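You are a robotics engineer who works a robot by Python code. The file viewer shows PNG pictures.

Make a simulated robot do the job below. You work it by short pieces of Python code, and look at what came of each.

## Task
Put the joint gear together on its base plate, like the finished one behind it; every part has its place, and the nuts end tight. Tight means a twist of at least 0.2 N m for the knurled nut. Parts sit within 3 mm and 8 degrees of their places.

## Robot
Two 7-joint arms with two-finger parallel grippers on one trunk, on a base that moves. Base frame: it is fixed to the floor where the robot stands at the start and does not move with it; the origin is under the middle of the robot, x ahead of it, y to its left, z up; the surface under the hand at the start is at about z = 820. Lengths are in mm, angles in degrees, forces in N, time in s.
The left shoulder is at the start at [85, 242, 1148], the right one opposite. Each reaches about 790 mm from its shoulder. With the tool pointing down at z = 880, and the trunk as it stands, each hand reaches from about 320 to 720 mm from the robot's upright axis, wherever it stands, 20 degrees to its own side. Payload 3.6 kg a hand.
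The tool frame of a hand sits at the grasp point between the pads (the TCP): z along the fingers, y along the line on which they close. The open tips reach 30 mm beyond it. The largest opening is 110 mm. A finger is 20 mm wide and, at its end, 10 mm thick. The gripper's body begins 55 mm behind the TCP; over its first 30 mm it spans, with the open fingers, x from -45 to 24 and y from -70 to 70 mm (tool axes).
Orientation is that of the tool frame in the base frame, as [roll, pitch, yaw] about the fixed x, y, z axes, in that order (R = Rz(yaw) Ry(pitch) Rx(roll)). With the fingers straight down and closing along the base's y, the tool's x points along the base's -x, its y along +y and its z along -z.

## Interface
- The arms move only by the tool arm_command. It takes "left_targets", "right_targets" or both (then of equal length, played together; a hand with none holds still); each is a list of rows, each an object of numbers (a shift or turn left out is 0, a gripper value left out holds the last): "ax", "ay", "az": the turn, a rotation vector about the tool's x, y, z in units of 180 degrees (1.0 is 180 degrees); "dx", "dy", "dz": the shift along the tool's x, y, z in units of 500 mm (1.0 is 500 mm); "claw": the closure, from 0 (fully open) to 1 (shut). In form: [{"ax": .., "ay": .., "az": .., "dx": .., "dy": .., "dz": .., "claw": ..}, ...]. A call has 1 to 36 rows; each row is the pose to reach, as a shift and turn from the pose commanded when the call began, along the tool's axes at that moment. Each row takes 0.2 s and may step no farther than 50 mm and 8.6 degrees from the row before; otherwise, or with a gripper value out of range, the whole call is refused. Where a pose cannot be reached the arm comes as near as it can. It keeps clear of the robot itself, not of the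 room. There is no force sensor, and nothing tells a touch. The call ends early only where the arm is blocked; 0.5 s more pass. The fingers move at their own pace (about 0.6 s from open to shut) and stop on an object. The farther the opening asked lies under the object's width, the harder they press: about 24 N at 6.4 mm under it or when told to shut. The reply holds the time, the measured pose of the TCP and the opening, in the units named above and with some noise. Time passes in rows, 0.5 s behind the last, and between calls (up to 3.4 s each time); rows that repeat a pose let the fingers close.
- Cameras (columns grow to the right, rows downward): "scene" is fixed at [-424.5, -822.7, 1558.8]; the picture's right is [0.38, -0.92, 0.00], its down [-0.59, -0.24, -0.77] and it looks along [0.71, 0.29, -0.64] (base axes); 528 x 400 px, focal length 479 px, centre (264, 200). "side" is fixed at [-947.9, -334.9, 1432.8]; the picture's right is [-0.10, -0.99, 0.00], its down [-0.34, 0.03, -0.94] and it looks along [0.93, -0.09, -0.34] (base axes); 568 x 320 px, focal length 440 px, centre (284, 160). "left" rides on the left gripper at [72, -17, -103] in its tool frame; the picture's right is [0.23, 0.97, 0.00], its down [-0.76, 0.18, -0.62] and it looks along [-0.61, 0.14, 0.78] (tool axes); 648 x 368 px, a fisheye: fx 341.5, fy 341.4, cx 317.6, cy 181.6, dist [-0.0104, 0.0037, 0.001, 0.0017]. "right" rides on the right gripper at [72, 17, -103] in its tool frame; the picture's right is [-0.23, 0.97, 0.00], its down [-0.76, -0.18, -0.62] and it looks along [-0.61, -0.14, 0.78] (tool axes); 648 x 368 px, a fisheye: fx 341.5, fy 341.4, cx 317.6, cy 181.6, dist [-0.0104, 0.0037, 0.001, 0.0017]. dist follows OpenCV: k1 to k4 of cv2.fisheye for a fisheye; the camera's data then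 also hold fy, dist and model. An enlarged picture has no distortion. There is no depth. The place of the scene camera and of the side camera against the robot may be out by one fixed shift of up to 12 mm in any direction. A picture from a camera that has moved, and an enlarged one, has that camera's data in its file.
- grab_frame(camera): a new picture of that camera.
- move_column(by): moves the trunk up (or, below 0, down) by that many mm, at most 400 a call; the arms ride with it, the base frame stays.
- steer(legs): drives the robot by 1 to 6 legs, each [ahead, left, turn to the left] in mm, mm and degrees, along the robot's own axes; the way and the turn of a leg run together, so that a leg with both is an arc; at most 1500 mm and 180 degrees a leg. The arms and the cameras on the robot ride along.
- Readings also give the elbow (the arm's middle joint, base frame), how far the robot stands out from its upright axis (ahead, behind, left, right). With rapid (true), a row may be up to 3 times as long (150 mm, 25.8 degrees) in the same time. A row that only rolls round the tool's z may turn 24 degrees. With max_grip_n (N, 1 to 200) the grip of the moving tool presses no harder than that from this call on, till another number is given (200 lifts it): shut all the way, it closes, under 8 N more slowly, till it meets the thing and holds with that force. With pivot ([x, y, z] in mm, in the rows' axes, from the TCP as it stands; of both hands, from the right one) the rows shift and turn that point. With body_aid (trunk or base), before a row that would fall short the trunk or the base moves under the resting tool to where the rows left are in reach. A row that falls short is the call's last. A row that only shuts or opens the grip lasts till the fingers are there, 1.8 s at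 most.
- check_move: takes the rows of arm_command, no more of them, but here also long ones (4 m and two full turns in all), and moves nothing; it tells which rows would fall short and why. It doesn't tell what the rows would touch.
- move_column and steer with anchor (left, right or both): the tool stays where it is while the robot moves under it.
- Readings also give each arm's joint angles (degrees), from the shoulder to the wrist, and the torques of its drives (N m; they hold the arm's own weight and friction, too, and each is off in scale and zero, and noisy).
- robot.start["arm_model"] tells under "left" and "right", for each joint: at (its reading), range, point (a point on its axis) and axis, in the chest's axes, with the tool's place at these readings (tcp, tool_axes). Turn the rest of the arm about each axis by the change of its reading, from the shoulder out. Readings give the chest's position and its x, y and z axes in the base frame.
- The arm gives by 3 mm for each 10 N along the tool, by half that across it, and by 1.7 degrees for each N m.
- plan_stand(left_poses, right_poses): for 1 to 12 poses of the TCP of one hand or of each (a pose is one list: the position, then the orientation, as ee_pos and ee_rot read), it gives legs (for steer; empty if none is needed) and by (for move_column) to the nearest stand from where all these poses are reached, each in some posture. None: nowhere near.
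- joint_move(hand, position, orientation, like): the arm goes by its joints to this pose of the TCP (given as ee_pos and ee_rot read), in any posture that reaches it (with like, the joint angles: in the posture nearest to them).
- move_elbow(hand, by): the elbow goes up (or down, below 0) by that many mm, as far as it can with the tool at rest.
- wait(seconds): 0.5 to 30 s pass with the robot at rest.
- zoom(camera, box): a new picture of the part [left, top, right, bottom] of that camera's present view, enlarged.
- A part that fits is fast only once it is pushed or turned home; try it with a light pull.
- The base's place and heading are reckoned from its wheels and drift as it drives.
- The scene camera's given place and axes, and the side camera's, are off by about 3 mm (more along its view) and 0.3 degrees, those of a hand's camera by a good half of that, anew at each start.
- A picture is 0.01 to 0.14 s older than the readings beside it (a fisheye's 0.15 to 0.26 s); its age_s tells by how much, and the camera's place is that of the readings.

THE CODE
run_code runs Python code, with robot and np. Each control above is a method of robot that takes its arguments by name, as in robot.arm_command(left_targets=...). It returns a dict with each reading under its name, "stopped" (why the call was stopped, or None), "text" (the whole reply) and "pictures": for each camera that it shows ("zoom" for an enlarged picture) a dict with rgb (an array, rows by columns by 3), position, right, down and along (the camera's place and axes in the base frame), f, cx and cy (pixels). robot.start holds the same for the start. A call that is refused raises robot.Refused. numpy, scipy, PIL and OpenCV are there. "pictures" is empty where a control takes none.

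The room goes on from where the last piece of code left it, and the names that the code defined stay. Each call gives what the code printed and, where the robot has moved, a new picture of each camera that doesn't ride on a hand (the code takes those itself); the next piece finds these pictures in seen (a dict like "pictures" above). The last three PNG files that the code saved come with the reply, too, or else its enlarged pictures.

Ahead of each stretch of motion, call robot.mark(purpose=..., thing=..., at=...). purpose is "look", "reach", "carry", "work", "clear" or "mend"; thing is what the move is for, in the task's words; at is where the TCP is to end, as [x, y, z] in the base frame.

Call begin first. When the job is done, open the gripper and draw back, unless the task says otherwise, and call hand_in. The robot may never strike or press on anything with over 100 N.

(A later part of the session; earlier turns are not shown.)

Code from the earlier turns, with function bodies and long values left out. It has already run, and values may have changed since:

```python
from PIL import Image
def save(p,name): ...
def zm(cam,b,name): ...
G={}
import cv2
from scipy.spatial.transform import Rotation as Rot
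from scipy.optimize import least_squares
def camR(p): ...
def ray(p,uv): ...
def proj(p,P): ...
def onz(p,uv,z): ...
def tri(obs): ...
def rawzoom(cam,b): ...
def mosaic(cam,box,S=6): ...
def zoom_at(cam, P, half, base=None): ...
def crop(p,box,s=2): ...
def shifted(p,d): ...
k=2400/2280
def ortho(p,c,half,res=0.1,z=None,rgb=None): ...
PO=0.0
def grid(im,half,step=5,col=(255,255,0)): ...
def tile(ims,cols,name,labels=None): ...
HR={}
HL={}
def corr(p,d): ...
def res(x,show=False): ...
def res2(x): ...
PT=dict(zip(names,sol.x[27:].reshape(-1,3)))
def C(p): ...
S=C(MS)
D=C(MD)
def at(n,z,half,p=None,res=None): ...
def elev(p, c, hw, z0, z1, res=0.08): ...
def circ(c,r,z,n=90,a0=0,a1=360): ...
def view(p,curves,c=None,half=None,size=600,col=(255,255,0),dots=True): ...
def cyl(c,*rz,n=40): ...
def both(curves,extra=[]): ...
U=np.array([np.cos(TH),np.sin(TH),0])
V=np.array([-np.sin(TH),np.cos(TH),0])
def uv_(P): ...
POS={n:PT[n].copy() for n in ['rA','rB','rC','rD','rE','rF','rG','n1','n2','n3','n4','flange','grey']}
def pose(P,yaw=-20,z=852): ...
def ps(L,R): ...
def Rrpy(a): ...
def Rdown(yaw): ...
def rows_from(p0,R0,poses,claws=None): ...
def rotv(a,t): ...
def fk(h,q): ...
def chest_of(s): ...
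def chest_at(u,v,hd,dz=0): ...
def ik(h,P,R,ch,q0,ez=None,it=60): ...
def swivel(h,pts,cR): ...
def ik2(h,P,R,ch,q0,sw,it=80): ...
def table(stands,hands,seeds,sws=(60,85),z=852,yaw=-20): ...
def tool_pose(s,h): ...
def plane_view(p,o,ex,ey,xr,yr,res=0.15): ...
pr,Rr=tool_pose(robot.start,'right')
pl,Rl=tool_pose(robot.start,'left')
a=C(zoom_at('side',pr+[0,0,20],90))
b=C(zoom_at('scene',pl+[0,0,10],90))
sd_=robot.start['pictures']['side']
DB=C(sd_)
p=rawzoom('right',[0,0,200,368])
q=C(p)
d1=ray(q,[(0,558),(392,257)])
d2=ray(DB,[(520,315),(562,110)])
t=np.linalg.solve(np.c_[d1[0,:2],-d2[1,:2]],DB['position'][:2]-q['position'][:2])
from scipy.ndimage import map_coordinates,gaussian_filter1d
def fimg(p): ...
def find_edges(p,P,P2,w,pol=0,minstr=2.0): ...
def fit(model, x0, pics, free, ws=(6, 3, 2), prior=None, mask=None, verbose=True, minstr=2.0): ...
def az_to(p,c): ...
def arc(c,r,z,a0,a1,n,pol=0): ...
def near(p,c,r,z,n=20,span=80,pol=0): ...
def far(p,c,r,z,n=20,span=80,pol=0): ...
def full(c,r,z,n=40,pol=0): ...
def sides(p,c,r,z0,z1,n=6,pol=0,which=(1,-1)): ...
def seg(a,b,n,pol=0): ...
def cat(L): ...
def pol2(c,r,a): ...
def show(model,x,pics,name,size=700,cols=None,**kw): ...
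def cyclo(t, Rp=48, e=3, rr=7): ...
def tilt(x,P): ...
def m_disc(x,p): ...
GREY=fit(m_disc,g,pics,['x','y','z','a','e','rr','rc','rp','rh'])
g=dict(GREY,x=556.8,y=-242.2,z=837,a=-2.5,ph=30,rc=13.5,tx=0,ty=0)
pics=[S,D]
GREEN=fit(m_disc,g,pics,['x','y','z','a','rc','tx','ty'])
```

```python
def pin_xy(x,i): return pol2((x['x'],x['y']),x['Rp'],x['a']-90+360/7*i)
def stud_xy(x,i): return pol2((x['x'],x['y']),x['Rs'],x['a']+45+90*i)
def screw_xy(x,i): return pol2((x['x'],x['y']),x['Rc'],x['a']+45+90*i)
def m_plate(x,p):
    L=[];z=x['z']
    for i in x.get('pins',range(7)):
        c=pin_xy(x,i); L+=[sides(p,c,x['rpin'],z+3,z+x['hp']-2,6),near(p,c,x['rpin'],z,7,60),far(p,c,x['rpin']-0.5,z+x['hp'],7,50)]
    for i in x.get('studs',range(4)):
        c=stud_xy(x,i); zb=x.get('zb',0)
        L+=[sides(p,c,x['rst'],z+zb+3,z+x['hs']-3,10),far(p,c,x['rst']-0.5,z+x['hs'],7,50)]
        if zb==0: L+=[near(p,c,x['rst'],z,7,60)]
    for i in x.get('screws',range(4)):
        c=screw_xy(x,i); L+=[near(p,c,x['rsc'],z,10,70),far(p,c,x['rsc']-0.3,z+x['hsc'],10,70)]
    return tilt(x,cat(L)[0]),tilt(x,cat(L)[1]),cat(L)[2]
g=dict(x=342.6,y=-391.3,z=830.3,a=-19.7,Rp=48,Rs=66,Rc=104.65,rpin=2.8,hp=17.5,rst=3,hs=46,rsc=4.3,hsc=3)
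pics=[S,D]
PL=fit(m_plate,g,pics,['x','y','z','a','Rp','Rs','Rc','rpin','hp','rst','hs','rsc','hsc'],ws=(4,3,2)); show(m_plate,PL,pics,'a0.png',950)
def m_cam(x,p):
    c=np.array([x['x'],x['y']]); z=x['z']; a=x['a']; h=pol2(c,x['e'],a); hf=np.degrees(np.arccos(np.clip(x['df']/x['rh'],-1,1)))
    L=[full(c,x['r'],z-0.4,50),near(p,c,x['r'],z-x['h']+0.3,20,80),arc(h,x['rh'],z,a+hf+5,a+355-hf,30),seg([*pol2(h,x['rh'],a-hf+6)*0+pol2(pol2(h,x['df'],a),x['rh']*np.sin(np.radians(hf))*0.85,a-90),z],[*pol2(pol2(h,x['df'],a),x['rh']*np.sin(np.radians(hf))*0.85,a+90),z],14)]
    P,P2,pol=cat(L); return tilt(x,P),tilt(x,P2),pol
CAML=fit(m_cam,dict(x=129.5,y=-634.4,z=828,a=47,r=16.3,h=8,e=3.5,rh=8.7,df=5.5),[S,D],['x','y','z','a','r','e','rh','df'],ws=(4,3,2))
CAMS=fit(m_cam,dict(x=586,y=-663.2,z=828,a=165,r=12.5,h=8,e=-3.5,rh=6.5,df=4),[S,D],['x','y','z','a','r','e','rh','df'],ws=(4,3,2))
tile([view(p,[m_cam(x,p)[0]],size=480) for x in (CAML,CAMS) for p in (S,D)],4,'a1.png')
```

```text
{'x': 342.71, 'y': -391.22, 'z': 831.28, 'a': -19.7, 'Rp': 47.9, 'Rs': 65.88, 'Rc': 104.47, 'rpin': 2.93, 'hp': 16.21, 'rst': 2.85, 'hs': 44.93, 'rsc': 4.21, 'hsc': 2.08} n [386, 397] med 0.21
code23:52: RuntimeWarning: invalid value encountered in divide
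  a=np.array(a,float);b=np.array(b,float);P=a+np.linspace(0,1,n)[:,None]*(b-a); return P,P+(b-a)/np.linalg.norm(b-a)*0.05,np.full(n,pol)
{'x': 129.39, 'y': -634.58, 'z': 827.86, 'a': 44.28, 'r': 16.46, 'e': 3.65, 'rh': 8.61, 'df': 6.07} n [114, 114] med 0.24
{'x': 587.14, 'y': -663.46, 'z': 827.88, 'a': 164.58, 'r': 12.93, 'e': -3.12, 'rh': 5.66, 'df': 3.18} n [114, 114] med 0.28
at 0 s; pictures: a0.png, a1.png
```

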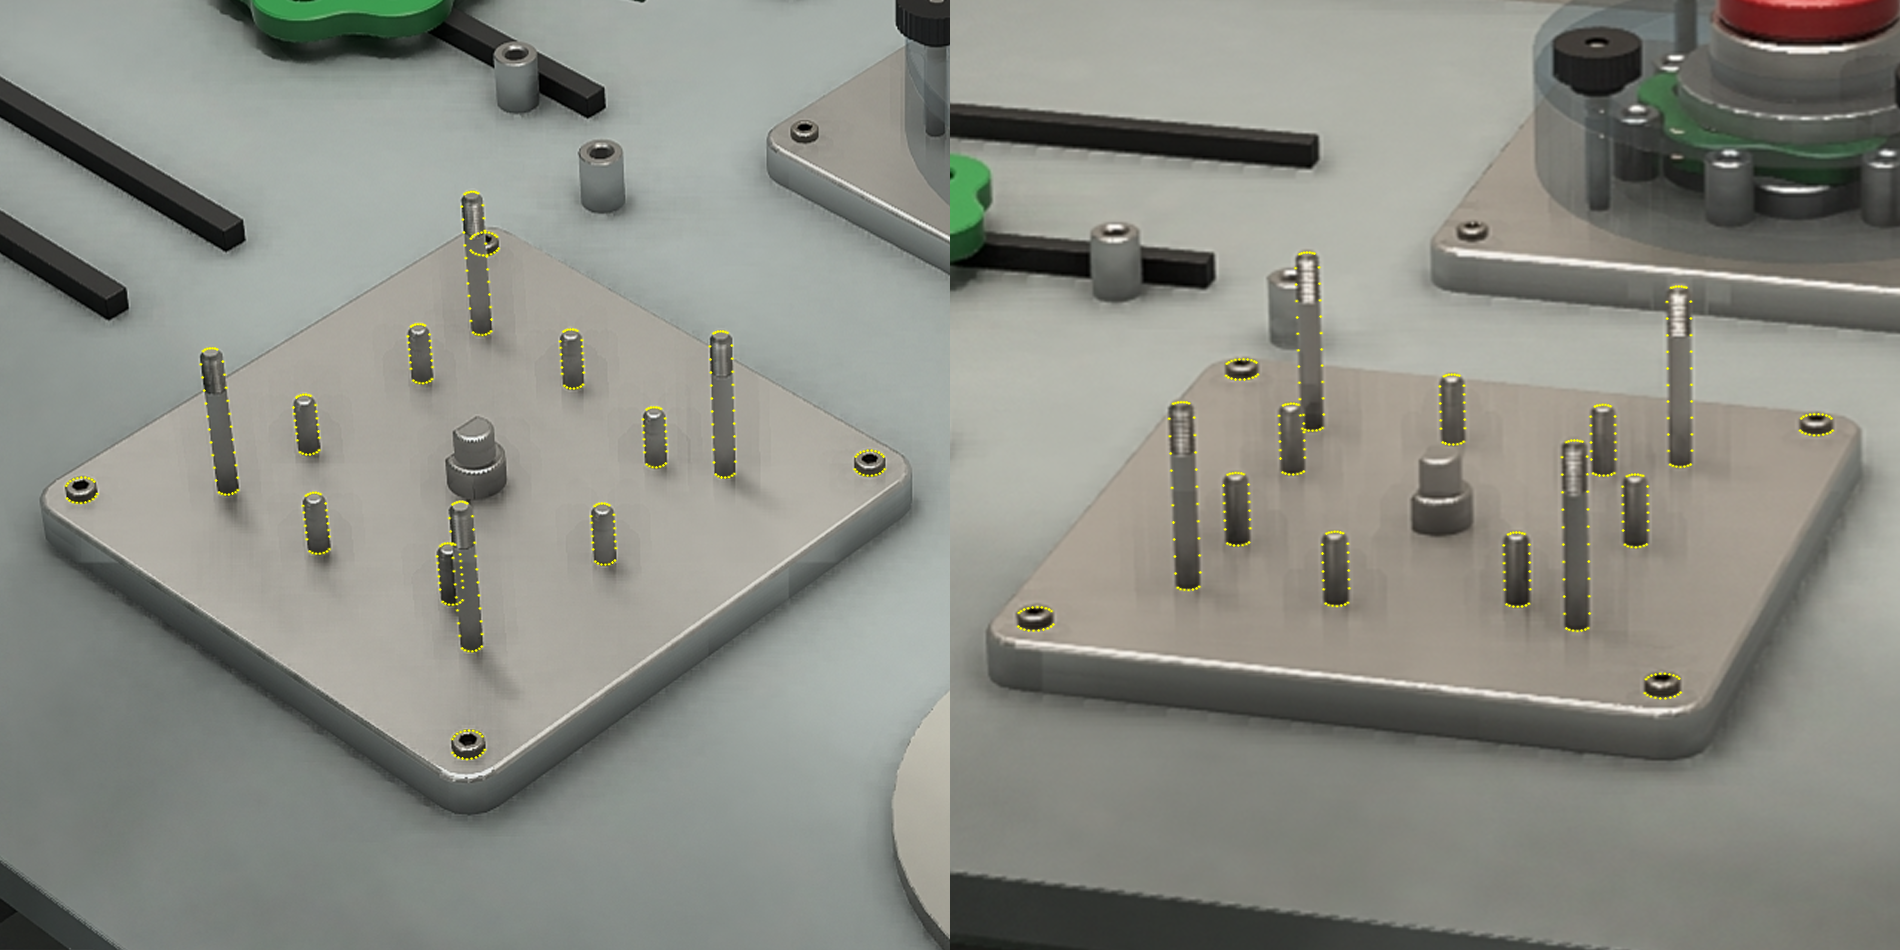

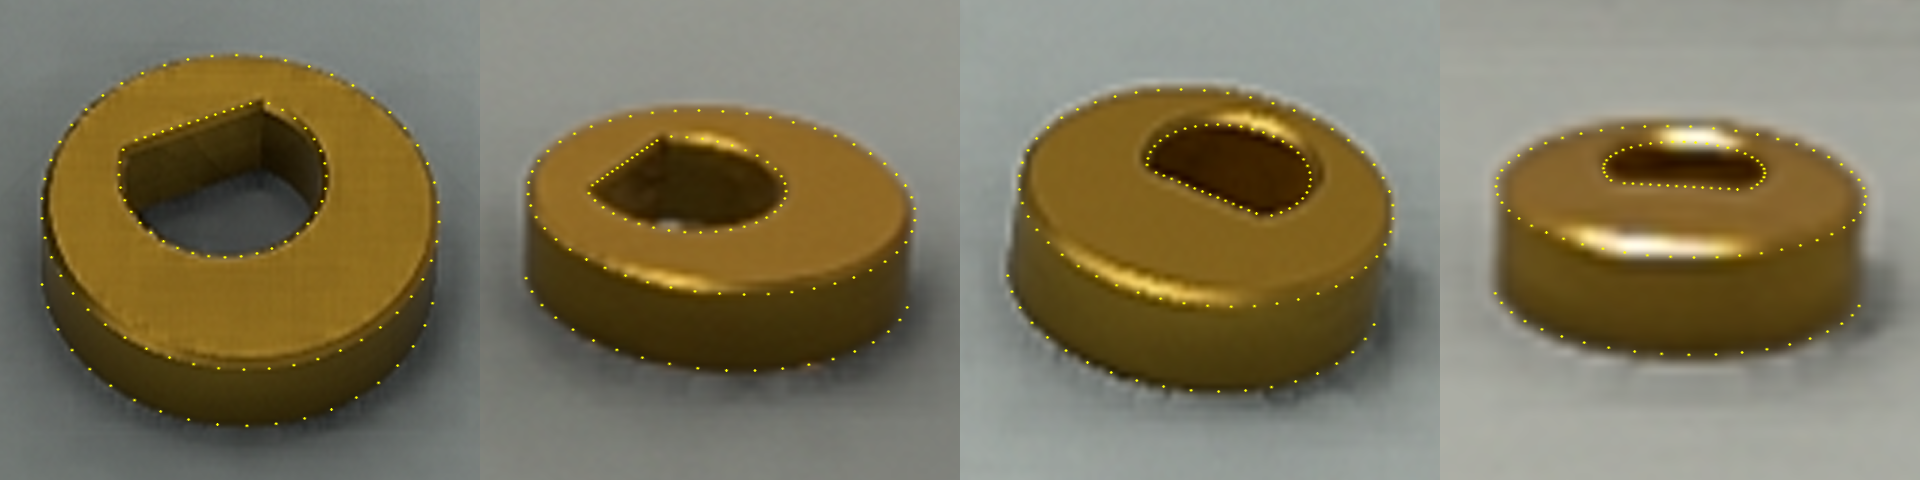

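```python
def wrap(x,L):
    P,P2,pol=cat(L); return tilt(x,P),tilt(x,P2),pol
def m_flange(x,p):
    c=(x['x'],x['y']);z=x['z'];zf=z-x['hh'];L=[full(c,x['rh'],z-0.8,36),full(c,x['rb'],z,24),near(p,c,x['rh'],zf,20,75),sides(p,c,x['rh'],zf+2,z-2,5),near(p,c,x['rf'],zf-0.5,40,130),near(p,c,x['rf'],zf-x['tf'],30,80)]
    a0=az_to(p,c)
    for i in x['vis'](p):
        q=pol2(c,x['rp'],x['a']+60*i); zb=zf-x['tf']-x['lp']; L+=[sides(p,q,x['rpin'],zb+1,zb+x.get('lv',4),4),near(p,q,x['rpin']-0.3,zb,7,60)]
    return wrap(x,L)
g=dict(x=323,y=-171.6,z=861.3,hh=19,rh=18,rb=8.8,rf=35,tf=6.5,rp=27.4,rpin=3,lp=16,a=0,vis=lambda p:[])
pics=[S,D,C(HR['flange'])]
FL=fit(m_flange,g,pics,['x','y','z','hh','rh','rb','rf','tf'],ws=(4,3,2),mask=lambda p,P:(proj(p,P)[:,0]>105) if p['cam']=='side' else np.ones(len(P),bool))
for p,uvs in [(S,[(263*k,596*k),(322*k,573*k),(211*k,580*k)]),(D,[(149,404),(95,403)])]:
    P=onz(p,uvs,820.3); d=P[:,:2]-[FL['x'],FL['y']]; print(np.hypot(*d.T),np.degrees(np.arctan2(d[:,1],d[:,0])))
def m_ring(x,p):
    c=(x['x'],x['y']);z=x['z'];L=[full(c,x['ro'],z-0.4,80),full(c,x['ri'],z,60),near(p,c,x['ro'],z-x['h'],30,80)]
    for i in range(4): L.append(full(pol2(c,x['Rs'],x['a']+90*i),x['rh'],z,16))
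    return wrap(x,L)
RING=fit(m_ring,dict(x=654.6,y=-111.4,z=854,ro=74,ri=55.5,h=26,Rs=66,a=32.2,rh=4,tx=0,ty=0),[S,C(HL['ring'])],['x','y','z','ro','ri','h','a','rh','tx','ty'],ws=(5,3,2))
COV=fit(m_ring,dict(x=300,y=-608.3,z=825.5,ro=74,ri=27,h=5,Rs=66,a=56.3,rh=4.3),[S,D,C(HR['cover'])],['x','y','z','ro','ri','h','a','rh'],ws=(5,3,2))
def m_bear(x,p):
    c=(x['x'],x['y']);z=x['z']; L=[full(c,x['r1'],z,40),full(c,x['r2'],z,40),far(p,c,x['ro'],z-0.5,20,85),far(p,c,x['ri'],z-x['h'],12,40)]
    if p['cam']!='side': L+=[sides(p,c,x['ro'],z-x['h']+1,z-1,6),near(p,c,x['ro'],z-x['h'],20,80)]
    return wrap(x,L)
BEAR=fit(m_bear,dict(x=455.5,y=-933.6,z=835.5,r1=24.3,r2=20.7,ro=26.3,ri=18,h=15),[S,D],['x','y','z','r1','r2','ro','h','ri'],ws=(3,2,2))
def m_cap(x,p):
    c=(x['x'],x['y']);z=x['z']; return wrap(x,[far(p,c,x['r'],z-1.5,30,85),sides(p,c,x['r'],z-x['h']+1,z-2,5),near(p,c,x['r'],z-x['h'],30,85),full(c,x['rt'],z,40)])
CAP=fit(m_cap,dict(x=122,y=-761.2,z=837,r=24,rt=22.3,h=11,tx=0,ty=0),[S,D,C(HR['cap'])],['x','y','z','r','rt','h'],ws=(5,3,2))
tile([view(p,[m(x,p)[0]],size=480) for m,x,ps in [(m_flange,FL,pics),(m_ring,RING,[S,C(HL['ring'])]),(m_ring,COV,[S,C(HR['cover'])]),(m_bear,BEAR,[S,D]),(m_cap,CAP,[S,D,C(HR['cap'])])] for p in ps],4,'a0.png')
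```

```text
{'x': 323.7, 'y': -169.98, 'z': 860.38, 'hh': 17.36, 'rh': 17.89, 'rb': 8.24, 'rf': 35.3, 'tf': 8.16} n [154, 107, 149] med 0.48
[26.37 26.08 27.78] [-154.22  -91.09  145.37]
[28.67 26.49] [-154.07  144.46]
{'x': 654.69, 'y': -111.26, 'z': 853.41, 'ro': 74.22, 'ri': 56.75, 'h': 26.45, 'a': 32.25, 'rh': 3.36, 'tx': -0.03, 'ty': 0.18} n [233, 154] med 0.43
{'x': 300.02, 'y': -608.45, 'z': 825.78, 'ro': 74.66, 'ri': 27.2, 'h': 6.32, 'a': 56.43, 'rh': 3.43} n [233, 234, 234] med 0.58
{'x': 456.61, 'y': -934.13, 'z': 835.38, 'r1': 24.46, 'r2': 20.89, 'ro': 26.79, 'h': 15.2, 'ri': 18.18} n [142, 112] med 0.19
{'x': 121.0, 'y': -761.09, 'z': 838.06, 'r': 24.63, 'rt': 22.48, 'h': 10.57} n [110, 108, 88] med 0.44
at 0 s; pictures: a0.png
```

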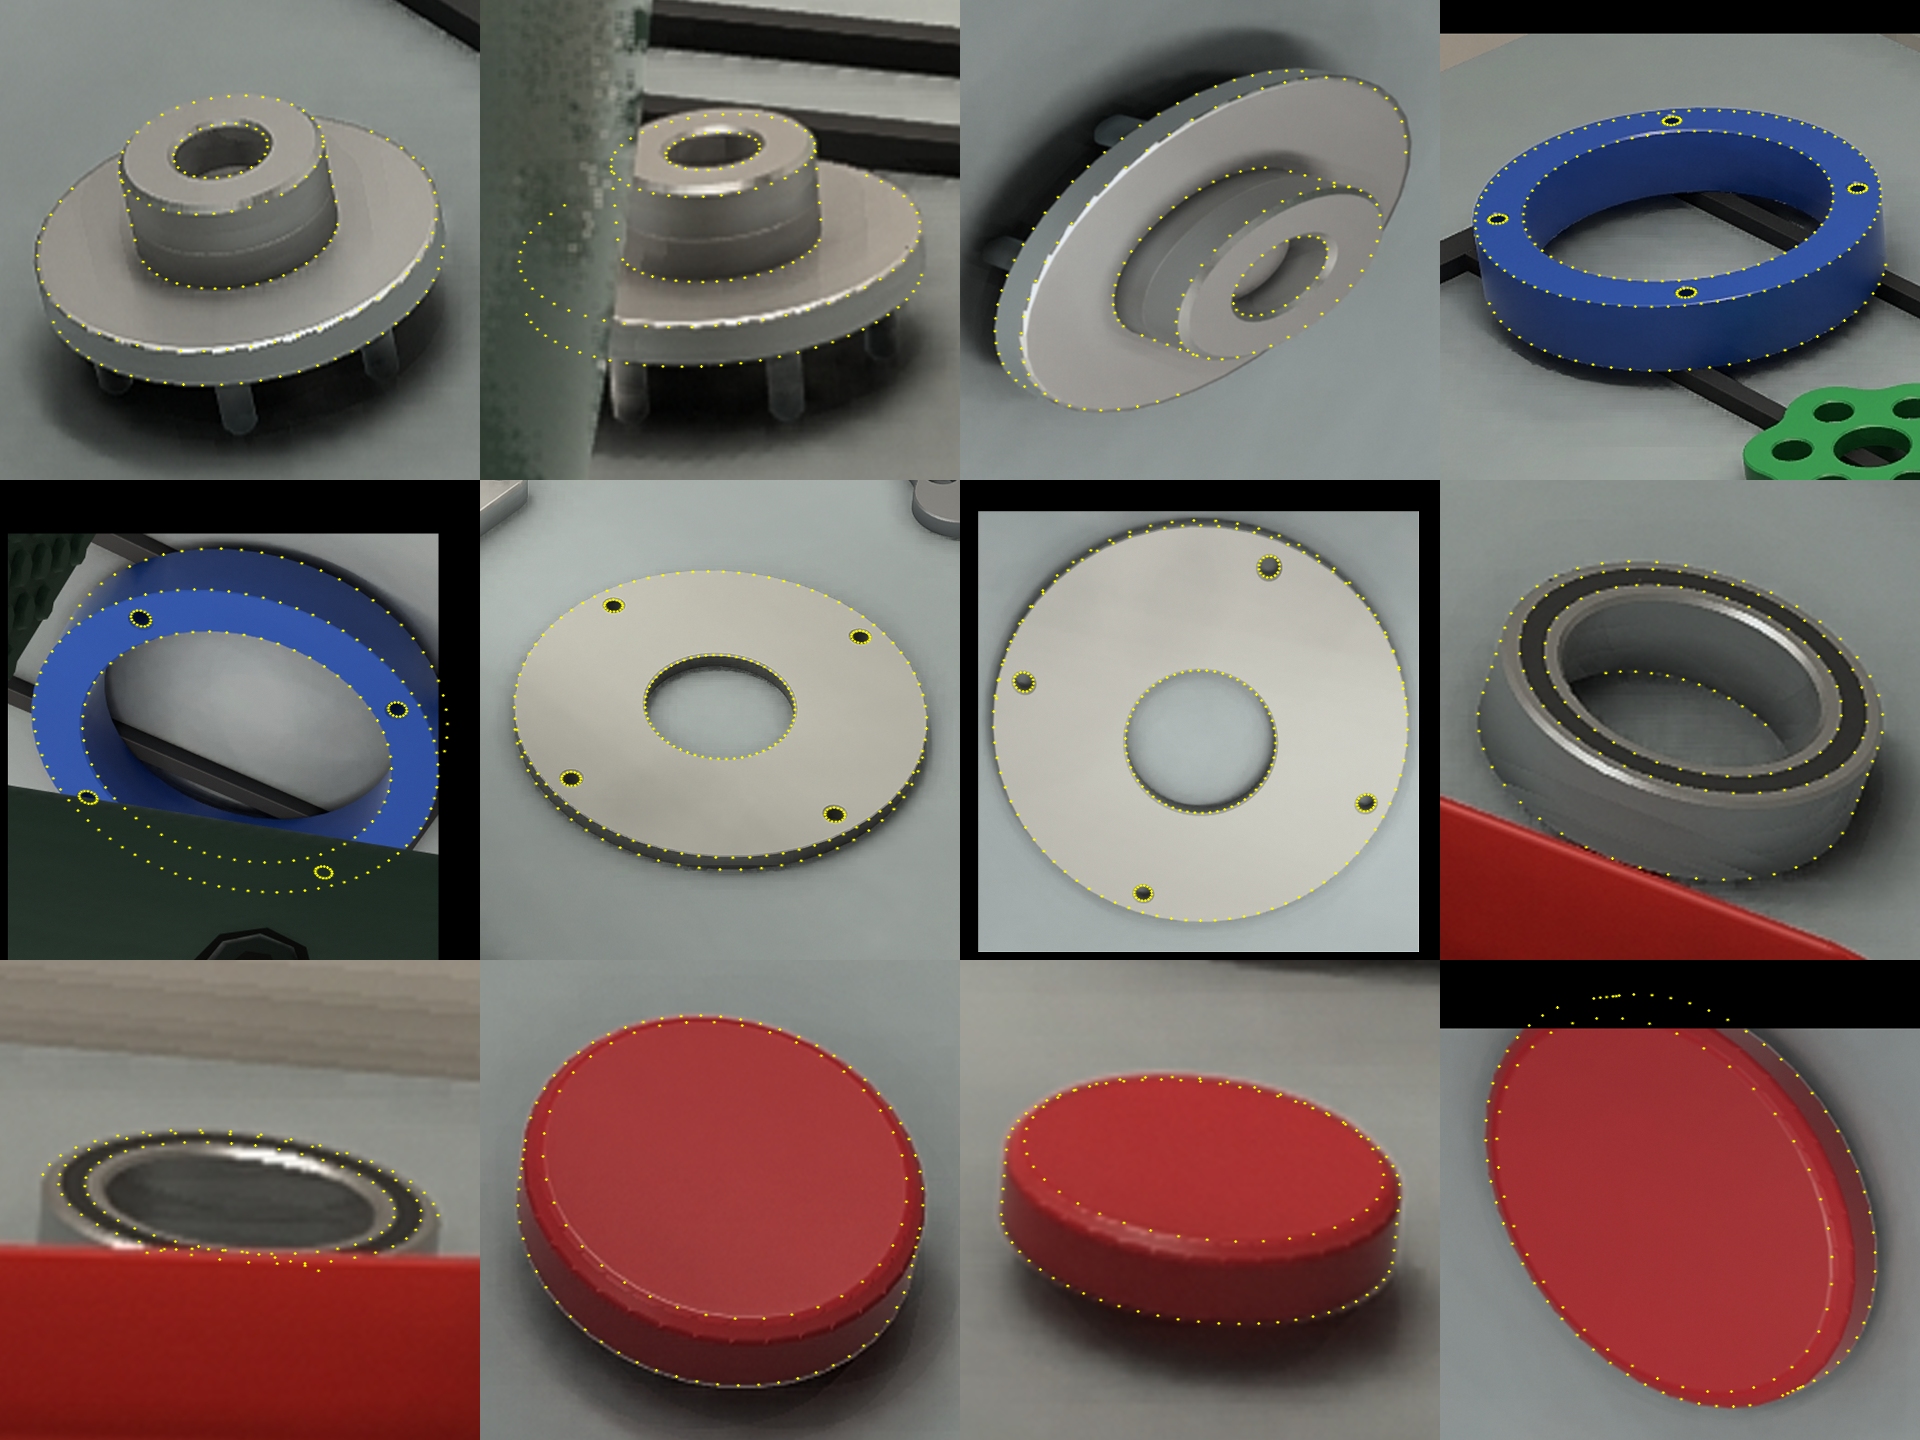

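```python
g=dict(PL,x=567.0,y=-503.7,z=831.3,pins=[],studs=[],screws=[1,2,3])
pics=[S,D]
FP=fit(m_plate,g,pics,['x','y','z','a'],ws=(4,3,2))
def m_nut(x,p):
    c=(x['x'],x['y']);z=x['z']; return wrap(x,[far(p,c,x['r'],z,24,88),near(p,c,x['r'],z,16,70),sides(p,c,x['r'],z-x['h']+1,z-1,5),near(p,c,x['r'],z-x['h'],20,85),full(c,x['rh'],z,20)])
NUT={}
for n in ['n1','n2','n3','n4']:
    NUT[n]=fit(m_nut,dict(x=PT[n][0],y=PT[n][1],z=832,r=11.8,h=9,rh=3.2),pics,['x','y','z','r','h','rh'],ws=(3,2,2))
ims=[]
for i in range(4):
    c=stud_xy(FP,i); x=fit(m_nut,dict(NUT['n1'],x=c[0],y=c[1],z=877),pics,['z'],ws=(5,3,2)); ims+=[view(p,[m_nut(x,p)[0]],size=400) for p in pics[1:]]
x=fit(m_cap,dict(CAP,x=FP['x'],y=FP['y'],z=884),pics,['z'],ws=(6,3,2)); FC=x
c=(FP['x'],FP['y']); z=FP['z']
tile(ims,4,'a0.png')
tile([view(p,[m_cap(FC,p)[0]]+[near(p,c,r,z+h,50,100)[0] for r,h in [(26.8,39),(26.8,24),(35.3,24),(35.3,16),(74.5,0),(74.5,26.4),(74.5,32.6)]],size=950) for p in pics],2,'a1.png')
```

```text
{'x': 566.69, 'y': -503.67, 'z': 831.54, 'a': -19.74} n [60, 60] med 0.19
{'x': 163.7, 'y': -510.4, 'z': 832.08, 'r': 11.77, 'h': 9.0, 'rh': 3.19} n [90, 90] med 0.18
{'x': 139.73, 'y': -568.54, 'z': 832.11, 'r': 11.78, 'h': 8.99, 'rh': 3.19} n [89, 90] med 0.18
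{'x': 569.3, 'y': -733.08, 'z': 832.17, 'r': 11.72, 'h': 8.77, 'rh': 3.09} n [89, 90] med 0.16
{'x': 512.75, 'y': -823.29, 'z': 832.18, 'r': 11.75, 'h': 8.78, 'rh': 3.11} n [90, 89] med 0.16
{'z': 878.25} n [90, 90] med 0.19
{'z': 878.39} n [89, 90] med 0.24
{'z': 878.45} n [77, 90] med 0.23
{'z': 878.31} n [90, 90] med 0.21
{'z': 884.03} n [51, 75] med 0.71
at 0 s; pictures: a0.png, a1.png
```

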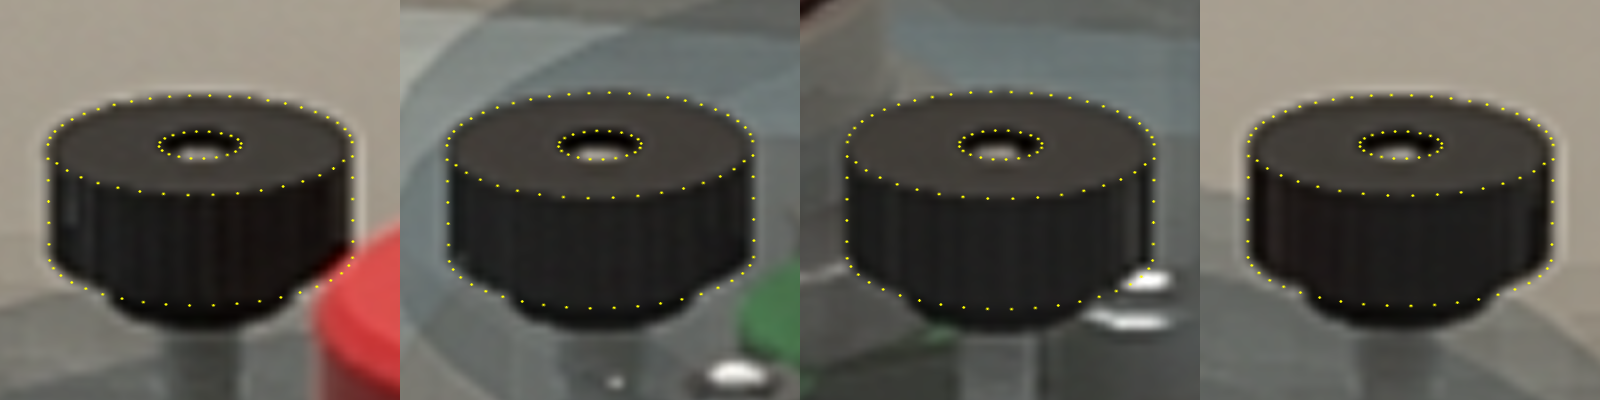

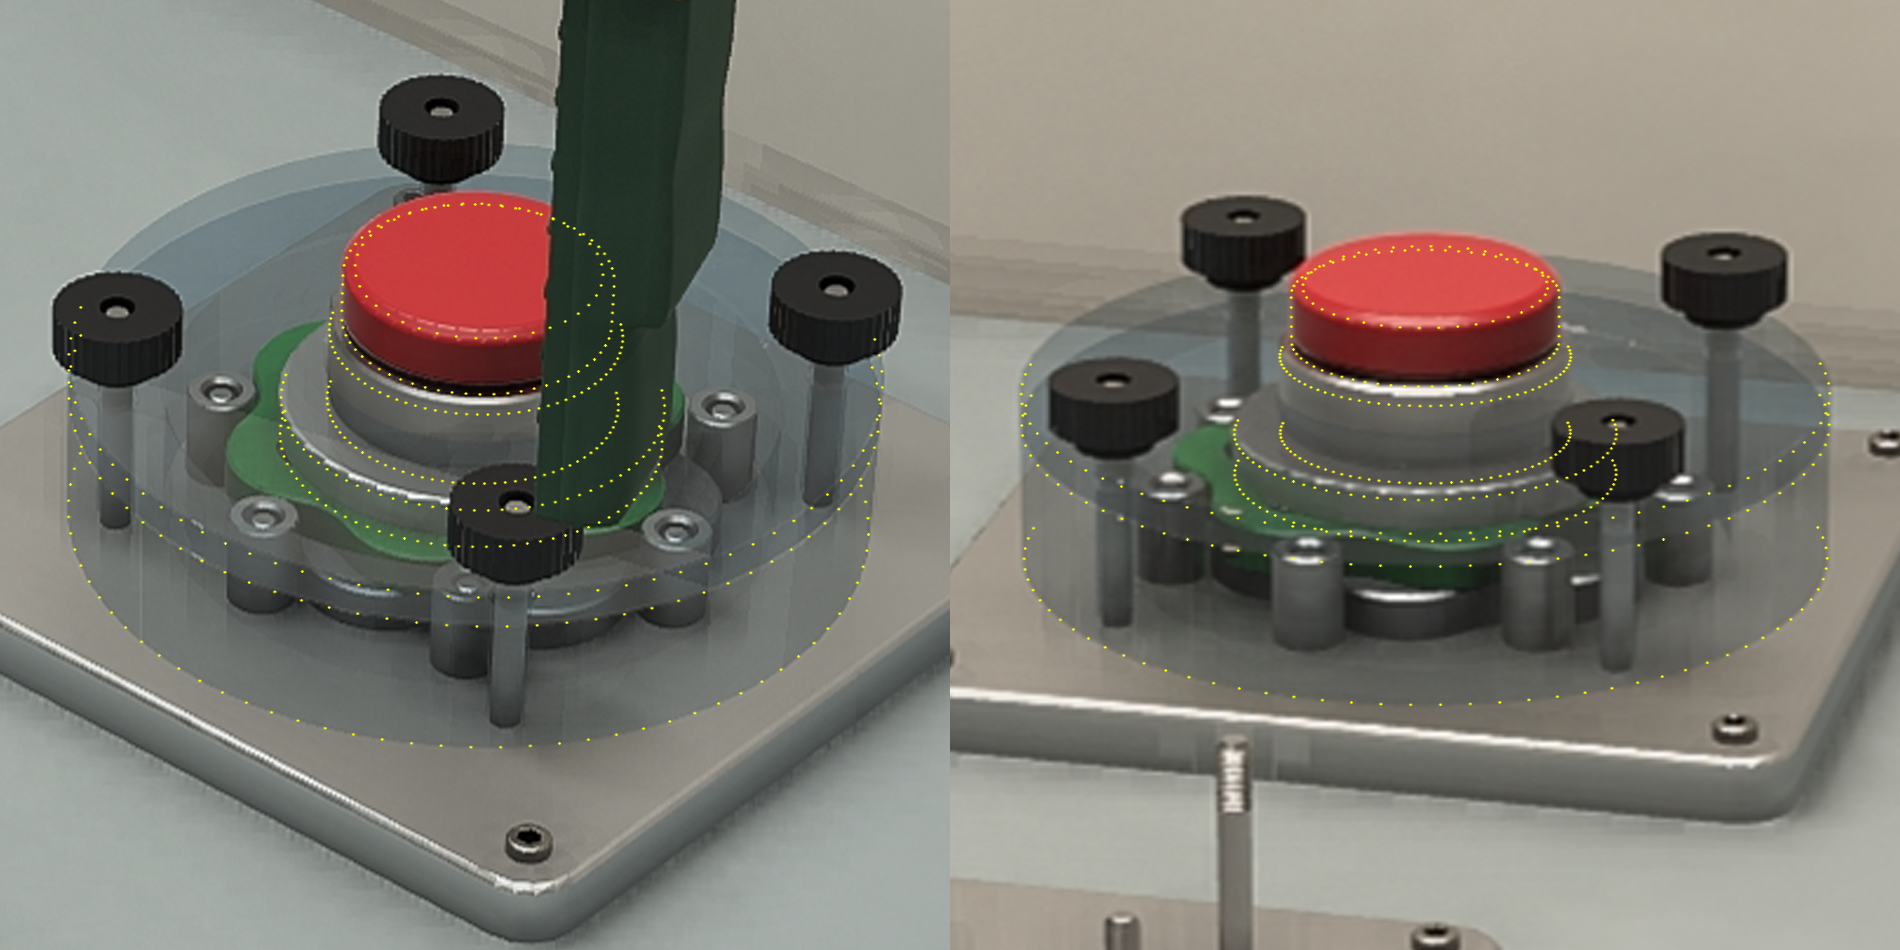

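```python
x=fit(m_cap,dict(CAP,x=FP['x'],y=FP['y'],z=886.8),[S,D],['z'],ws=(2,2))
def m_roll(x,p):
    c=(x['x'],x['y']);z=x['z']; L=[full(c,x['r'],z-0.4,30),full(c,x['rh'],z,20),sides(p,c,x['r'],z-x['h']+1,z-1,8)]
    if x.get('bot',1): L.append(near(p,c,x['r'],z-x['h']+0.3,12,75))
    return wrap(x,L)
ROL={}
for n in ['rA','rB','rC','rD','rE','rF','rG']:
    pics=[S]+([D] if n!='rB' else [])+([C(HR[n])] if n in HR and n!='rG' else [])+([C(HL[n])] if n in HL else [])
    ROL[n]=fit(m_roll,dict(x=PT[n][0],y=PT[n][1],z=837,r=6.5,h=17,rh=4),pics,['x','y','z','r','h','rh'],ws=(3,2,2))
for a,b in [((1828,768),(1293,215)),((2215,905),(1552,221)),((2062,1270),(1630,358)),((1637,1080),(1342,358))]:
    X,e=tri([(S,np.array(a)*k),(D,b)]);print('tray',uv_(X),X[2],e)
for a,b in [((825,388),(448,212)),((955,313),(494,160)),((595,472),(331,285)),((520,516),(302,316))]:
    X,e=tri([(S,np.array(a)*k),(D,b)]);print('rail',uv_(X),X[2],e)
for n in ROL: print(n,uv_([ROL[n]['x'],ROL[n]['y']]))
print(uv_([GREEN['x'],GREEN['y']]),uv_([RING['x'],RING['y']]),uv_([FP['x'],FP['y']]))
c=uv_([0,0])
im=ortho(S,560*U-250*V+[0,0,828],600,0.6); Image.fromarray(im).save('a0.png')
tile([crop(S,[790,350,910,500],5),crop(D,[380,180,500,260],7)],2,'a1.png')
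```

```text
{'z': 886.47} n [75, 110] med 0.54
{'x': 521.86, 'y': -315.33, 'z': 837.21, 'r': 6.48, 'h': 18.25, 'rh': 4.03} n [78, 78, 71] med 0.36
{'x': 485.08, 'y': -360.89, 'z': 837.26, 'r': 6.48, 'h': 18.4, 'rh': 4.03} n [77, 73] med 0.3
{'x': 477.5, 'y': -789.8, 'z': 837.26, 'r': 6.47, 'h': 18.19, 'rh': 3.94} n [78, 78, 76] med 0.34
{'x': 431.99, 'y': -784.07, 'z': 837.31, 'r': 6.48, 'h': 18.15, 'rh': 3.92} n [78, 78, 75] med 0.29
{'x': 382.96, 'y': -772.97, 'z': 837.3, 'r': 6.5, 'h': 18.18, 'rh': 3.97} n [77, 76, 73] med 0.3
{'x': 134.06, 'y': -891.73, 'z': 837.29, 'r': 6.47, 'h': 18.34, 'rh': 4.05} n [77, 78, 69] med 0.35
{'x': 71.65, 'y': -831.0, 'z': 837.32, 'r': 6.37, 'h': 18.08, 'rh': 3.98} n [78, 77] med 0.3
tray [ 655.44 -637.67] 854.4054380256019 [0.2254694995056265, 0.225469499505535]
tray [ 678.9 -779. ] 856.0060932847574 [1.6573711728481937, 1.6573711728483707]
tray [ 492.01 -807.98] 857.6509301279033 [1.1654437345997553, 1.1654437345996844]
tray [ 475.24 -667.03] 851.0317780359226 [0.5761043070288057, 0.5761043070291575]
rail [ 611.56 -143.39] 826.5256940709643 [0.950359662046313, 0.9503596620463635]
rail [ 700.39 -144.21] 826.5121990128706 [1.4542097408680834, 1.454209740868202]
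rail [ 495.06 -113.01] 825.6562418851402 [0.5283977282330528, 0.5283977282328832]
rail [ 450.76 -113.25] 825.9022292350429 [0.6831970103234821, 0.6831970103235095]
rA [ 597.61 -120.96]
rB [ 578.34 -176.25]
rC [ 715.79 -582.61]
rD [ 671.02 -592.56]
rE [ 621.1  -598.63]
rF [ 426.81 -794.34]
rG [ 347.58 -758.21]
[606.25 -38.86] [653.88 115.95] [ 703.31 -283.16]
at 0 s; pictures: a0.png, a1.png
```

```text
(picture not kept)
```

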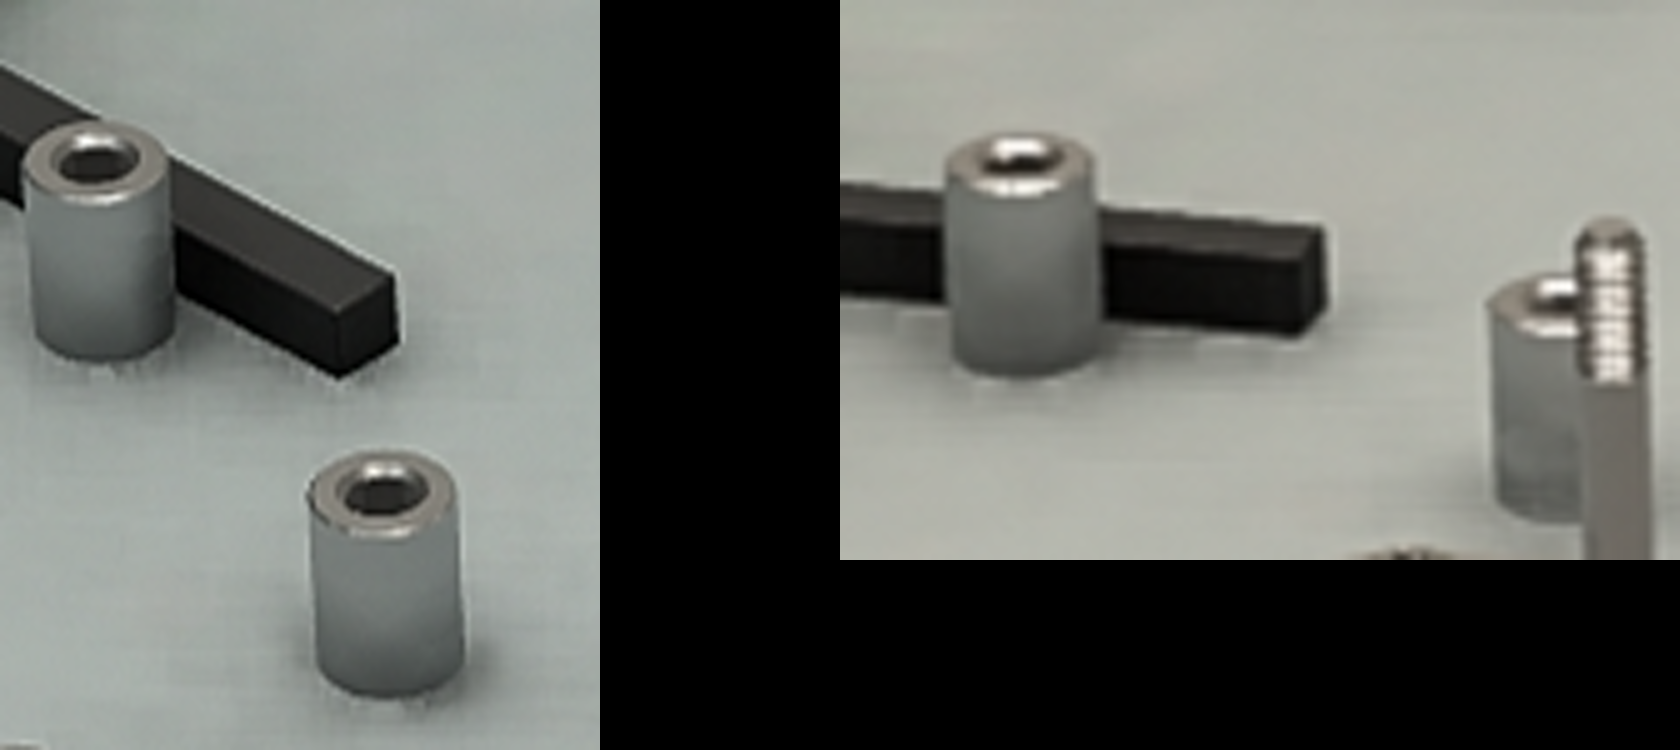

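```python
T=819.2
for c in G: G[c]['cam']=c
def m_fing(x,p):
    L=[];w=x['w']/2
    for sg in x.get('sg',(1,-1)):
        L+=[seg([x['hx'],sg*w,-25],[x['hx'],sg*w,x['tz']-2],25),seg([-x['hx'],sg*w,-5],[-x['hx'],sg*w,x['tz']-2],20),seg([-x['hx']+2,sg*w,x['tz']],[x['hx']-2,sg*w,x['tz']],12)]
    P,P2,pol=cat(L); d=np.array([x['dx'],x['dy'],x['dz']])
    return x['p']+(P+d)@x['R'].T,x['p']+(P2+d)@x['R'].T,pol
FZ={};ims=[]
for h in ['left','right']:
    p_,R_=tool_pose(robot.start,h)
    print(h,R_.T@(G[h]['position']-p_),(camR(G[h])@R_).round(4))
    for sg in (1,-1):
        q=zoom_at(h,p_+R_@[0,sg*55,12],32); FZ[h,sg]=q
        x=dict(w=109.9,hx=10,tz=30,dx=0,dy=0,dz=0,p=p_,R=R_,sg=(sg,))
        ims.append(view(q,[m_fing(x,q)[0]],size=800))
tile(ims,2,'a0.png')
```

```text
left [  71.7  -16.9 -101.2] [[ 0.23  0.97 -0.  ]
 [-0.76  0.18 -0.62]
 [-0.6   0.14  0.78]]
right [  73.4    16.18 -101.77] [[-0.23  0.97  0.  ]
 [-0.76 -0.18 -0.62]
 [-0.61 -0.14  0.78]]
at 0 s; pictures: a0.png
```

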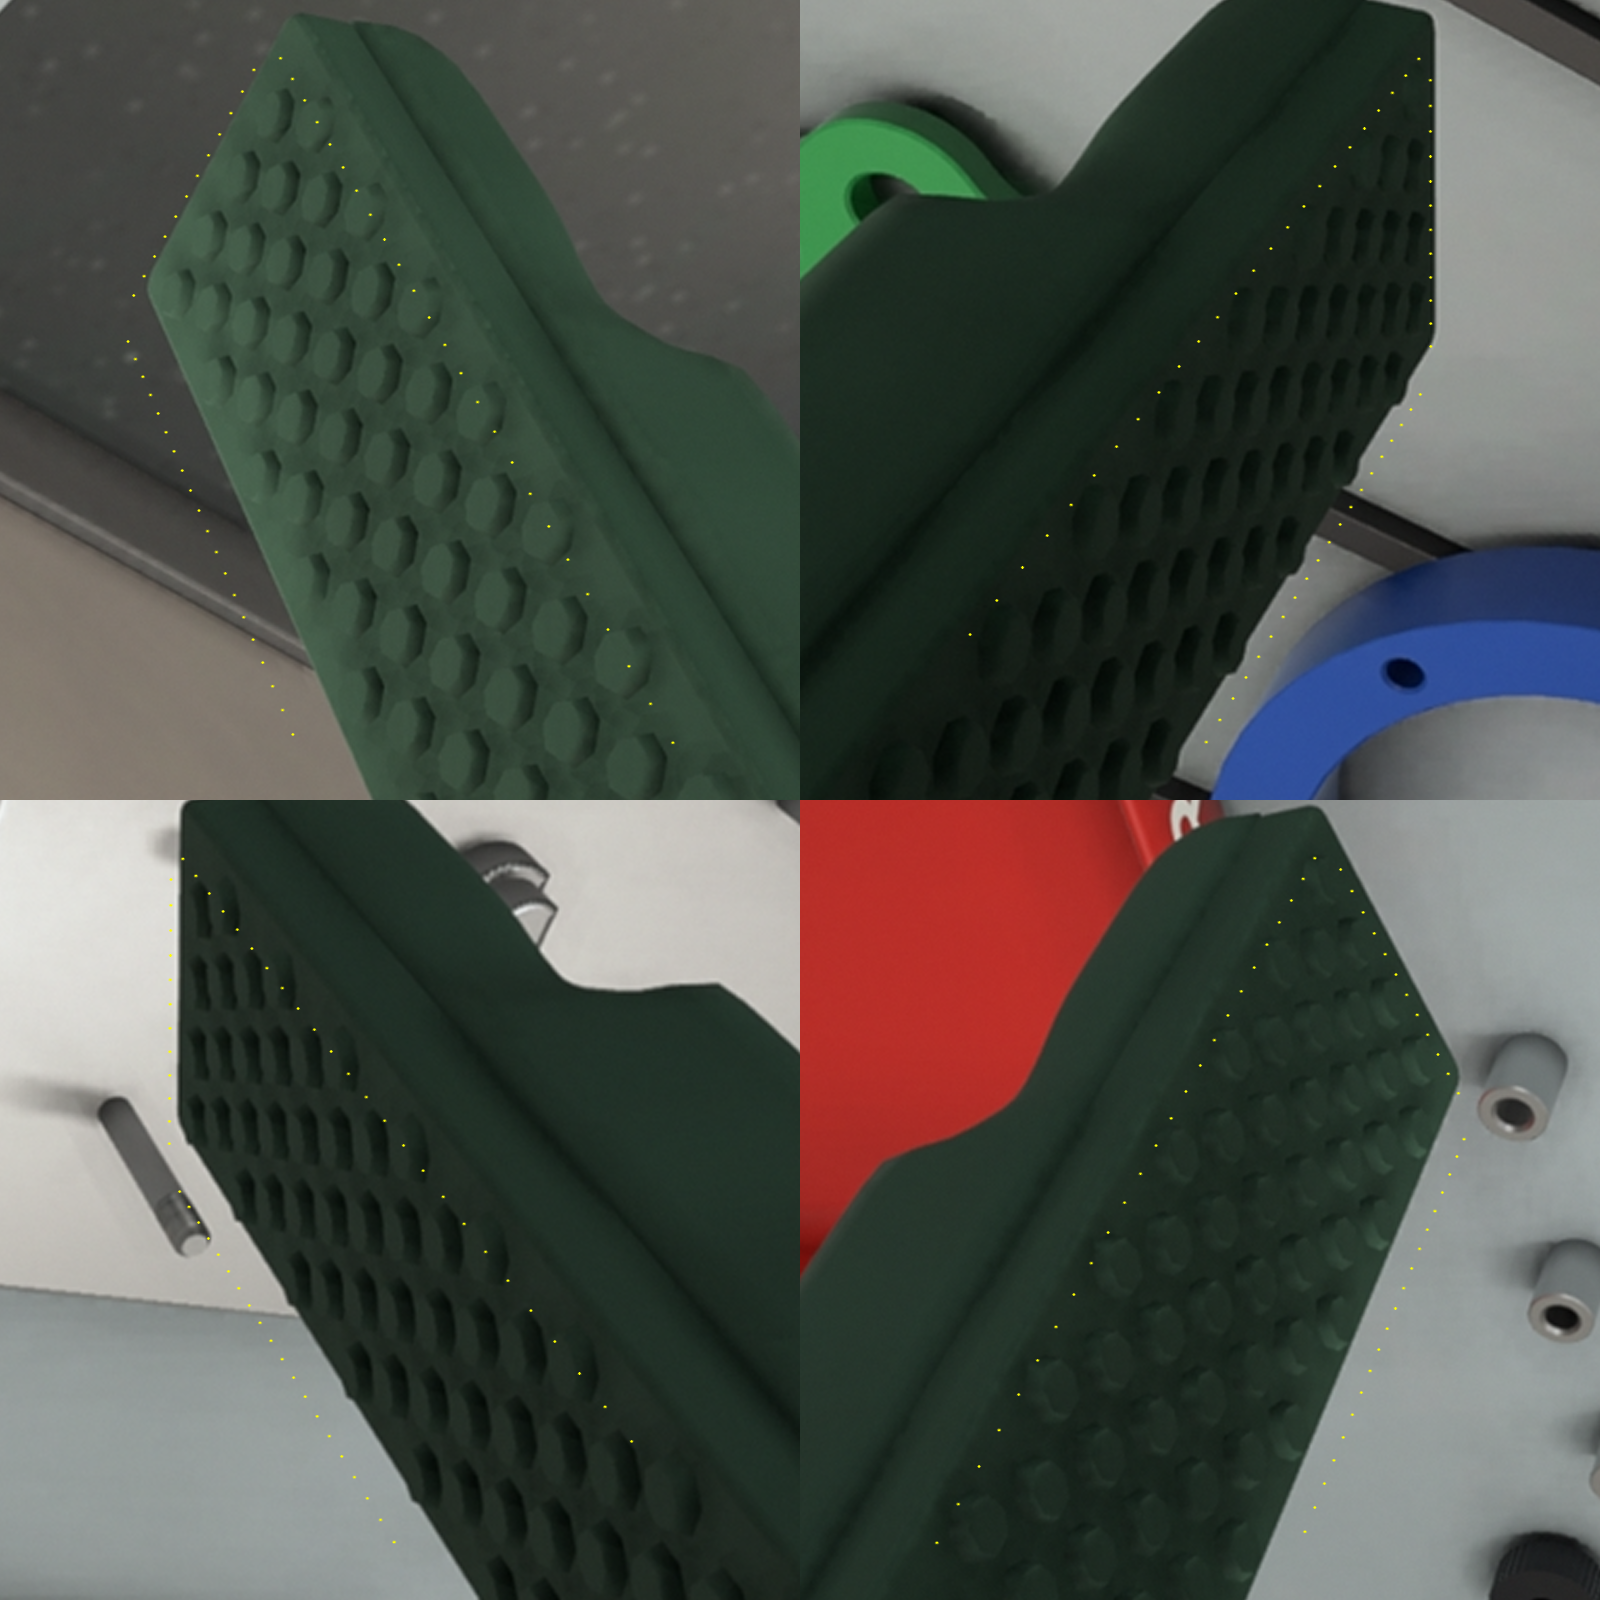

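```python
r=robot.grab_frame(camera='right'); print([k_ for k_ in r], r['pictures']['right']['position'])
ims=[]
FF={}
for h in ['left','right']:
    p_,R_=tool_pose(robot.start,h)
    def mf(x,p):
        y=dict(x,sg=(p['sg'],)); L=[];w=x['w']/2;sg=p['sg']
        L=[seg([-x['hx'],sg*w,-3],[-x['hx'],sg*w,x['tz']-2],30),seg([-x['hx']+2,sg*w,x['tz']],[x['hx']-2,sg*w,x['tz']],16),seg([x['hx'],sg*(w+0.8),x['tz']],[x['hx'],sg*(w+2.5),x['tz']],8)]
        P,P2,pol=cat(L); d=np.array([x['dx'],x['dy'],x['dz']])
        return x['p']+(P+d)@x['R'].T,x['p']+(P2+d)@x['R'].T,pol
    pics=[dict(FZ[h,sg],sg=sg) for sg in (1,-1)]
    x=dict(w=110.5,hx=10,tz=30,dx=1.5,dy=0,dz=0.5,p=p_,R=R_)
    x=fit(mf,x,pics,['dx','dy','dz','w','hx'],ws=(14,6,3),prior={'hx':(10,0.2)}); FF[h]=x
    ims+=[view(q,[mf(x,q)[0]],size=700) for q in pics]
    print(h,'cam in finger frame',R_.T@(G[h]['position']-p_)-[x['dx'],x['dy'],x['dz']], 'CAL in tool',R_.T@(C(G[h])['position']-p_))
tile(ims,2,'a0.png')
```

```text
['stopped', 'text', 'taken', 'pictures'] [ 124.9 -563.4 1240.2]
{'dx': -0.54, 'dy': 1.04, 'dz': 5.5, 'w': 114.48, 'hx': 10.0} n [54, 54] med 0.29
left cam in finger frame [  72.24  -17.94 -106.7 ] CAL in tool [  71.29  -17.09 -100.5 ]
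{'dx': -0.67, 'dy': -0.11, 'dz': 6.22, 'w': 114.79, 'hx': 10.0} n [54, 54] med 0.16
right cam in finger frame [  74.07   16.29 -107.99] CAL in tool [  73.9    16.59 -102.82]
at 0 s; pictures: a0.png
```

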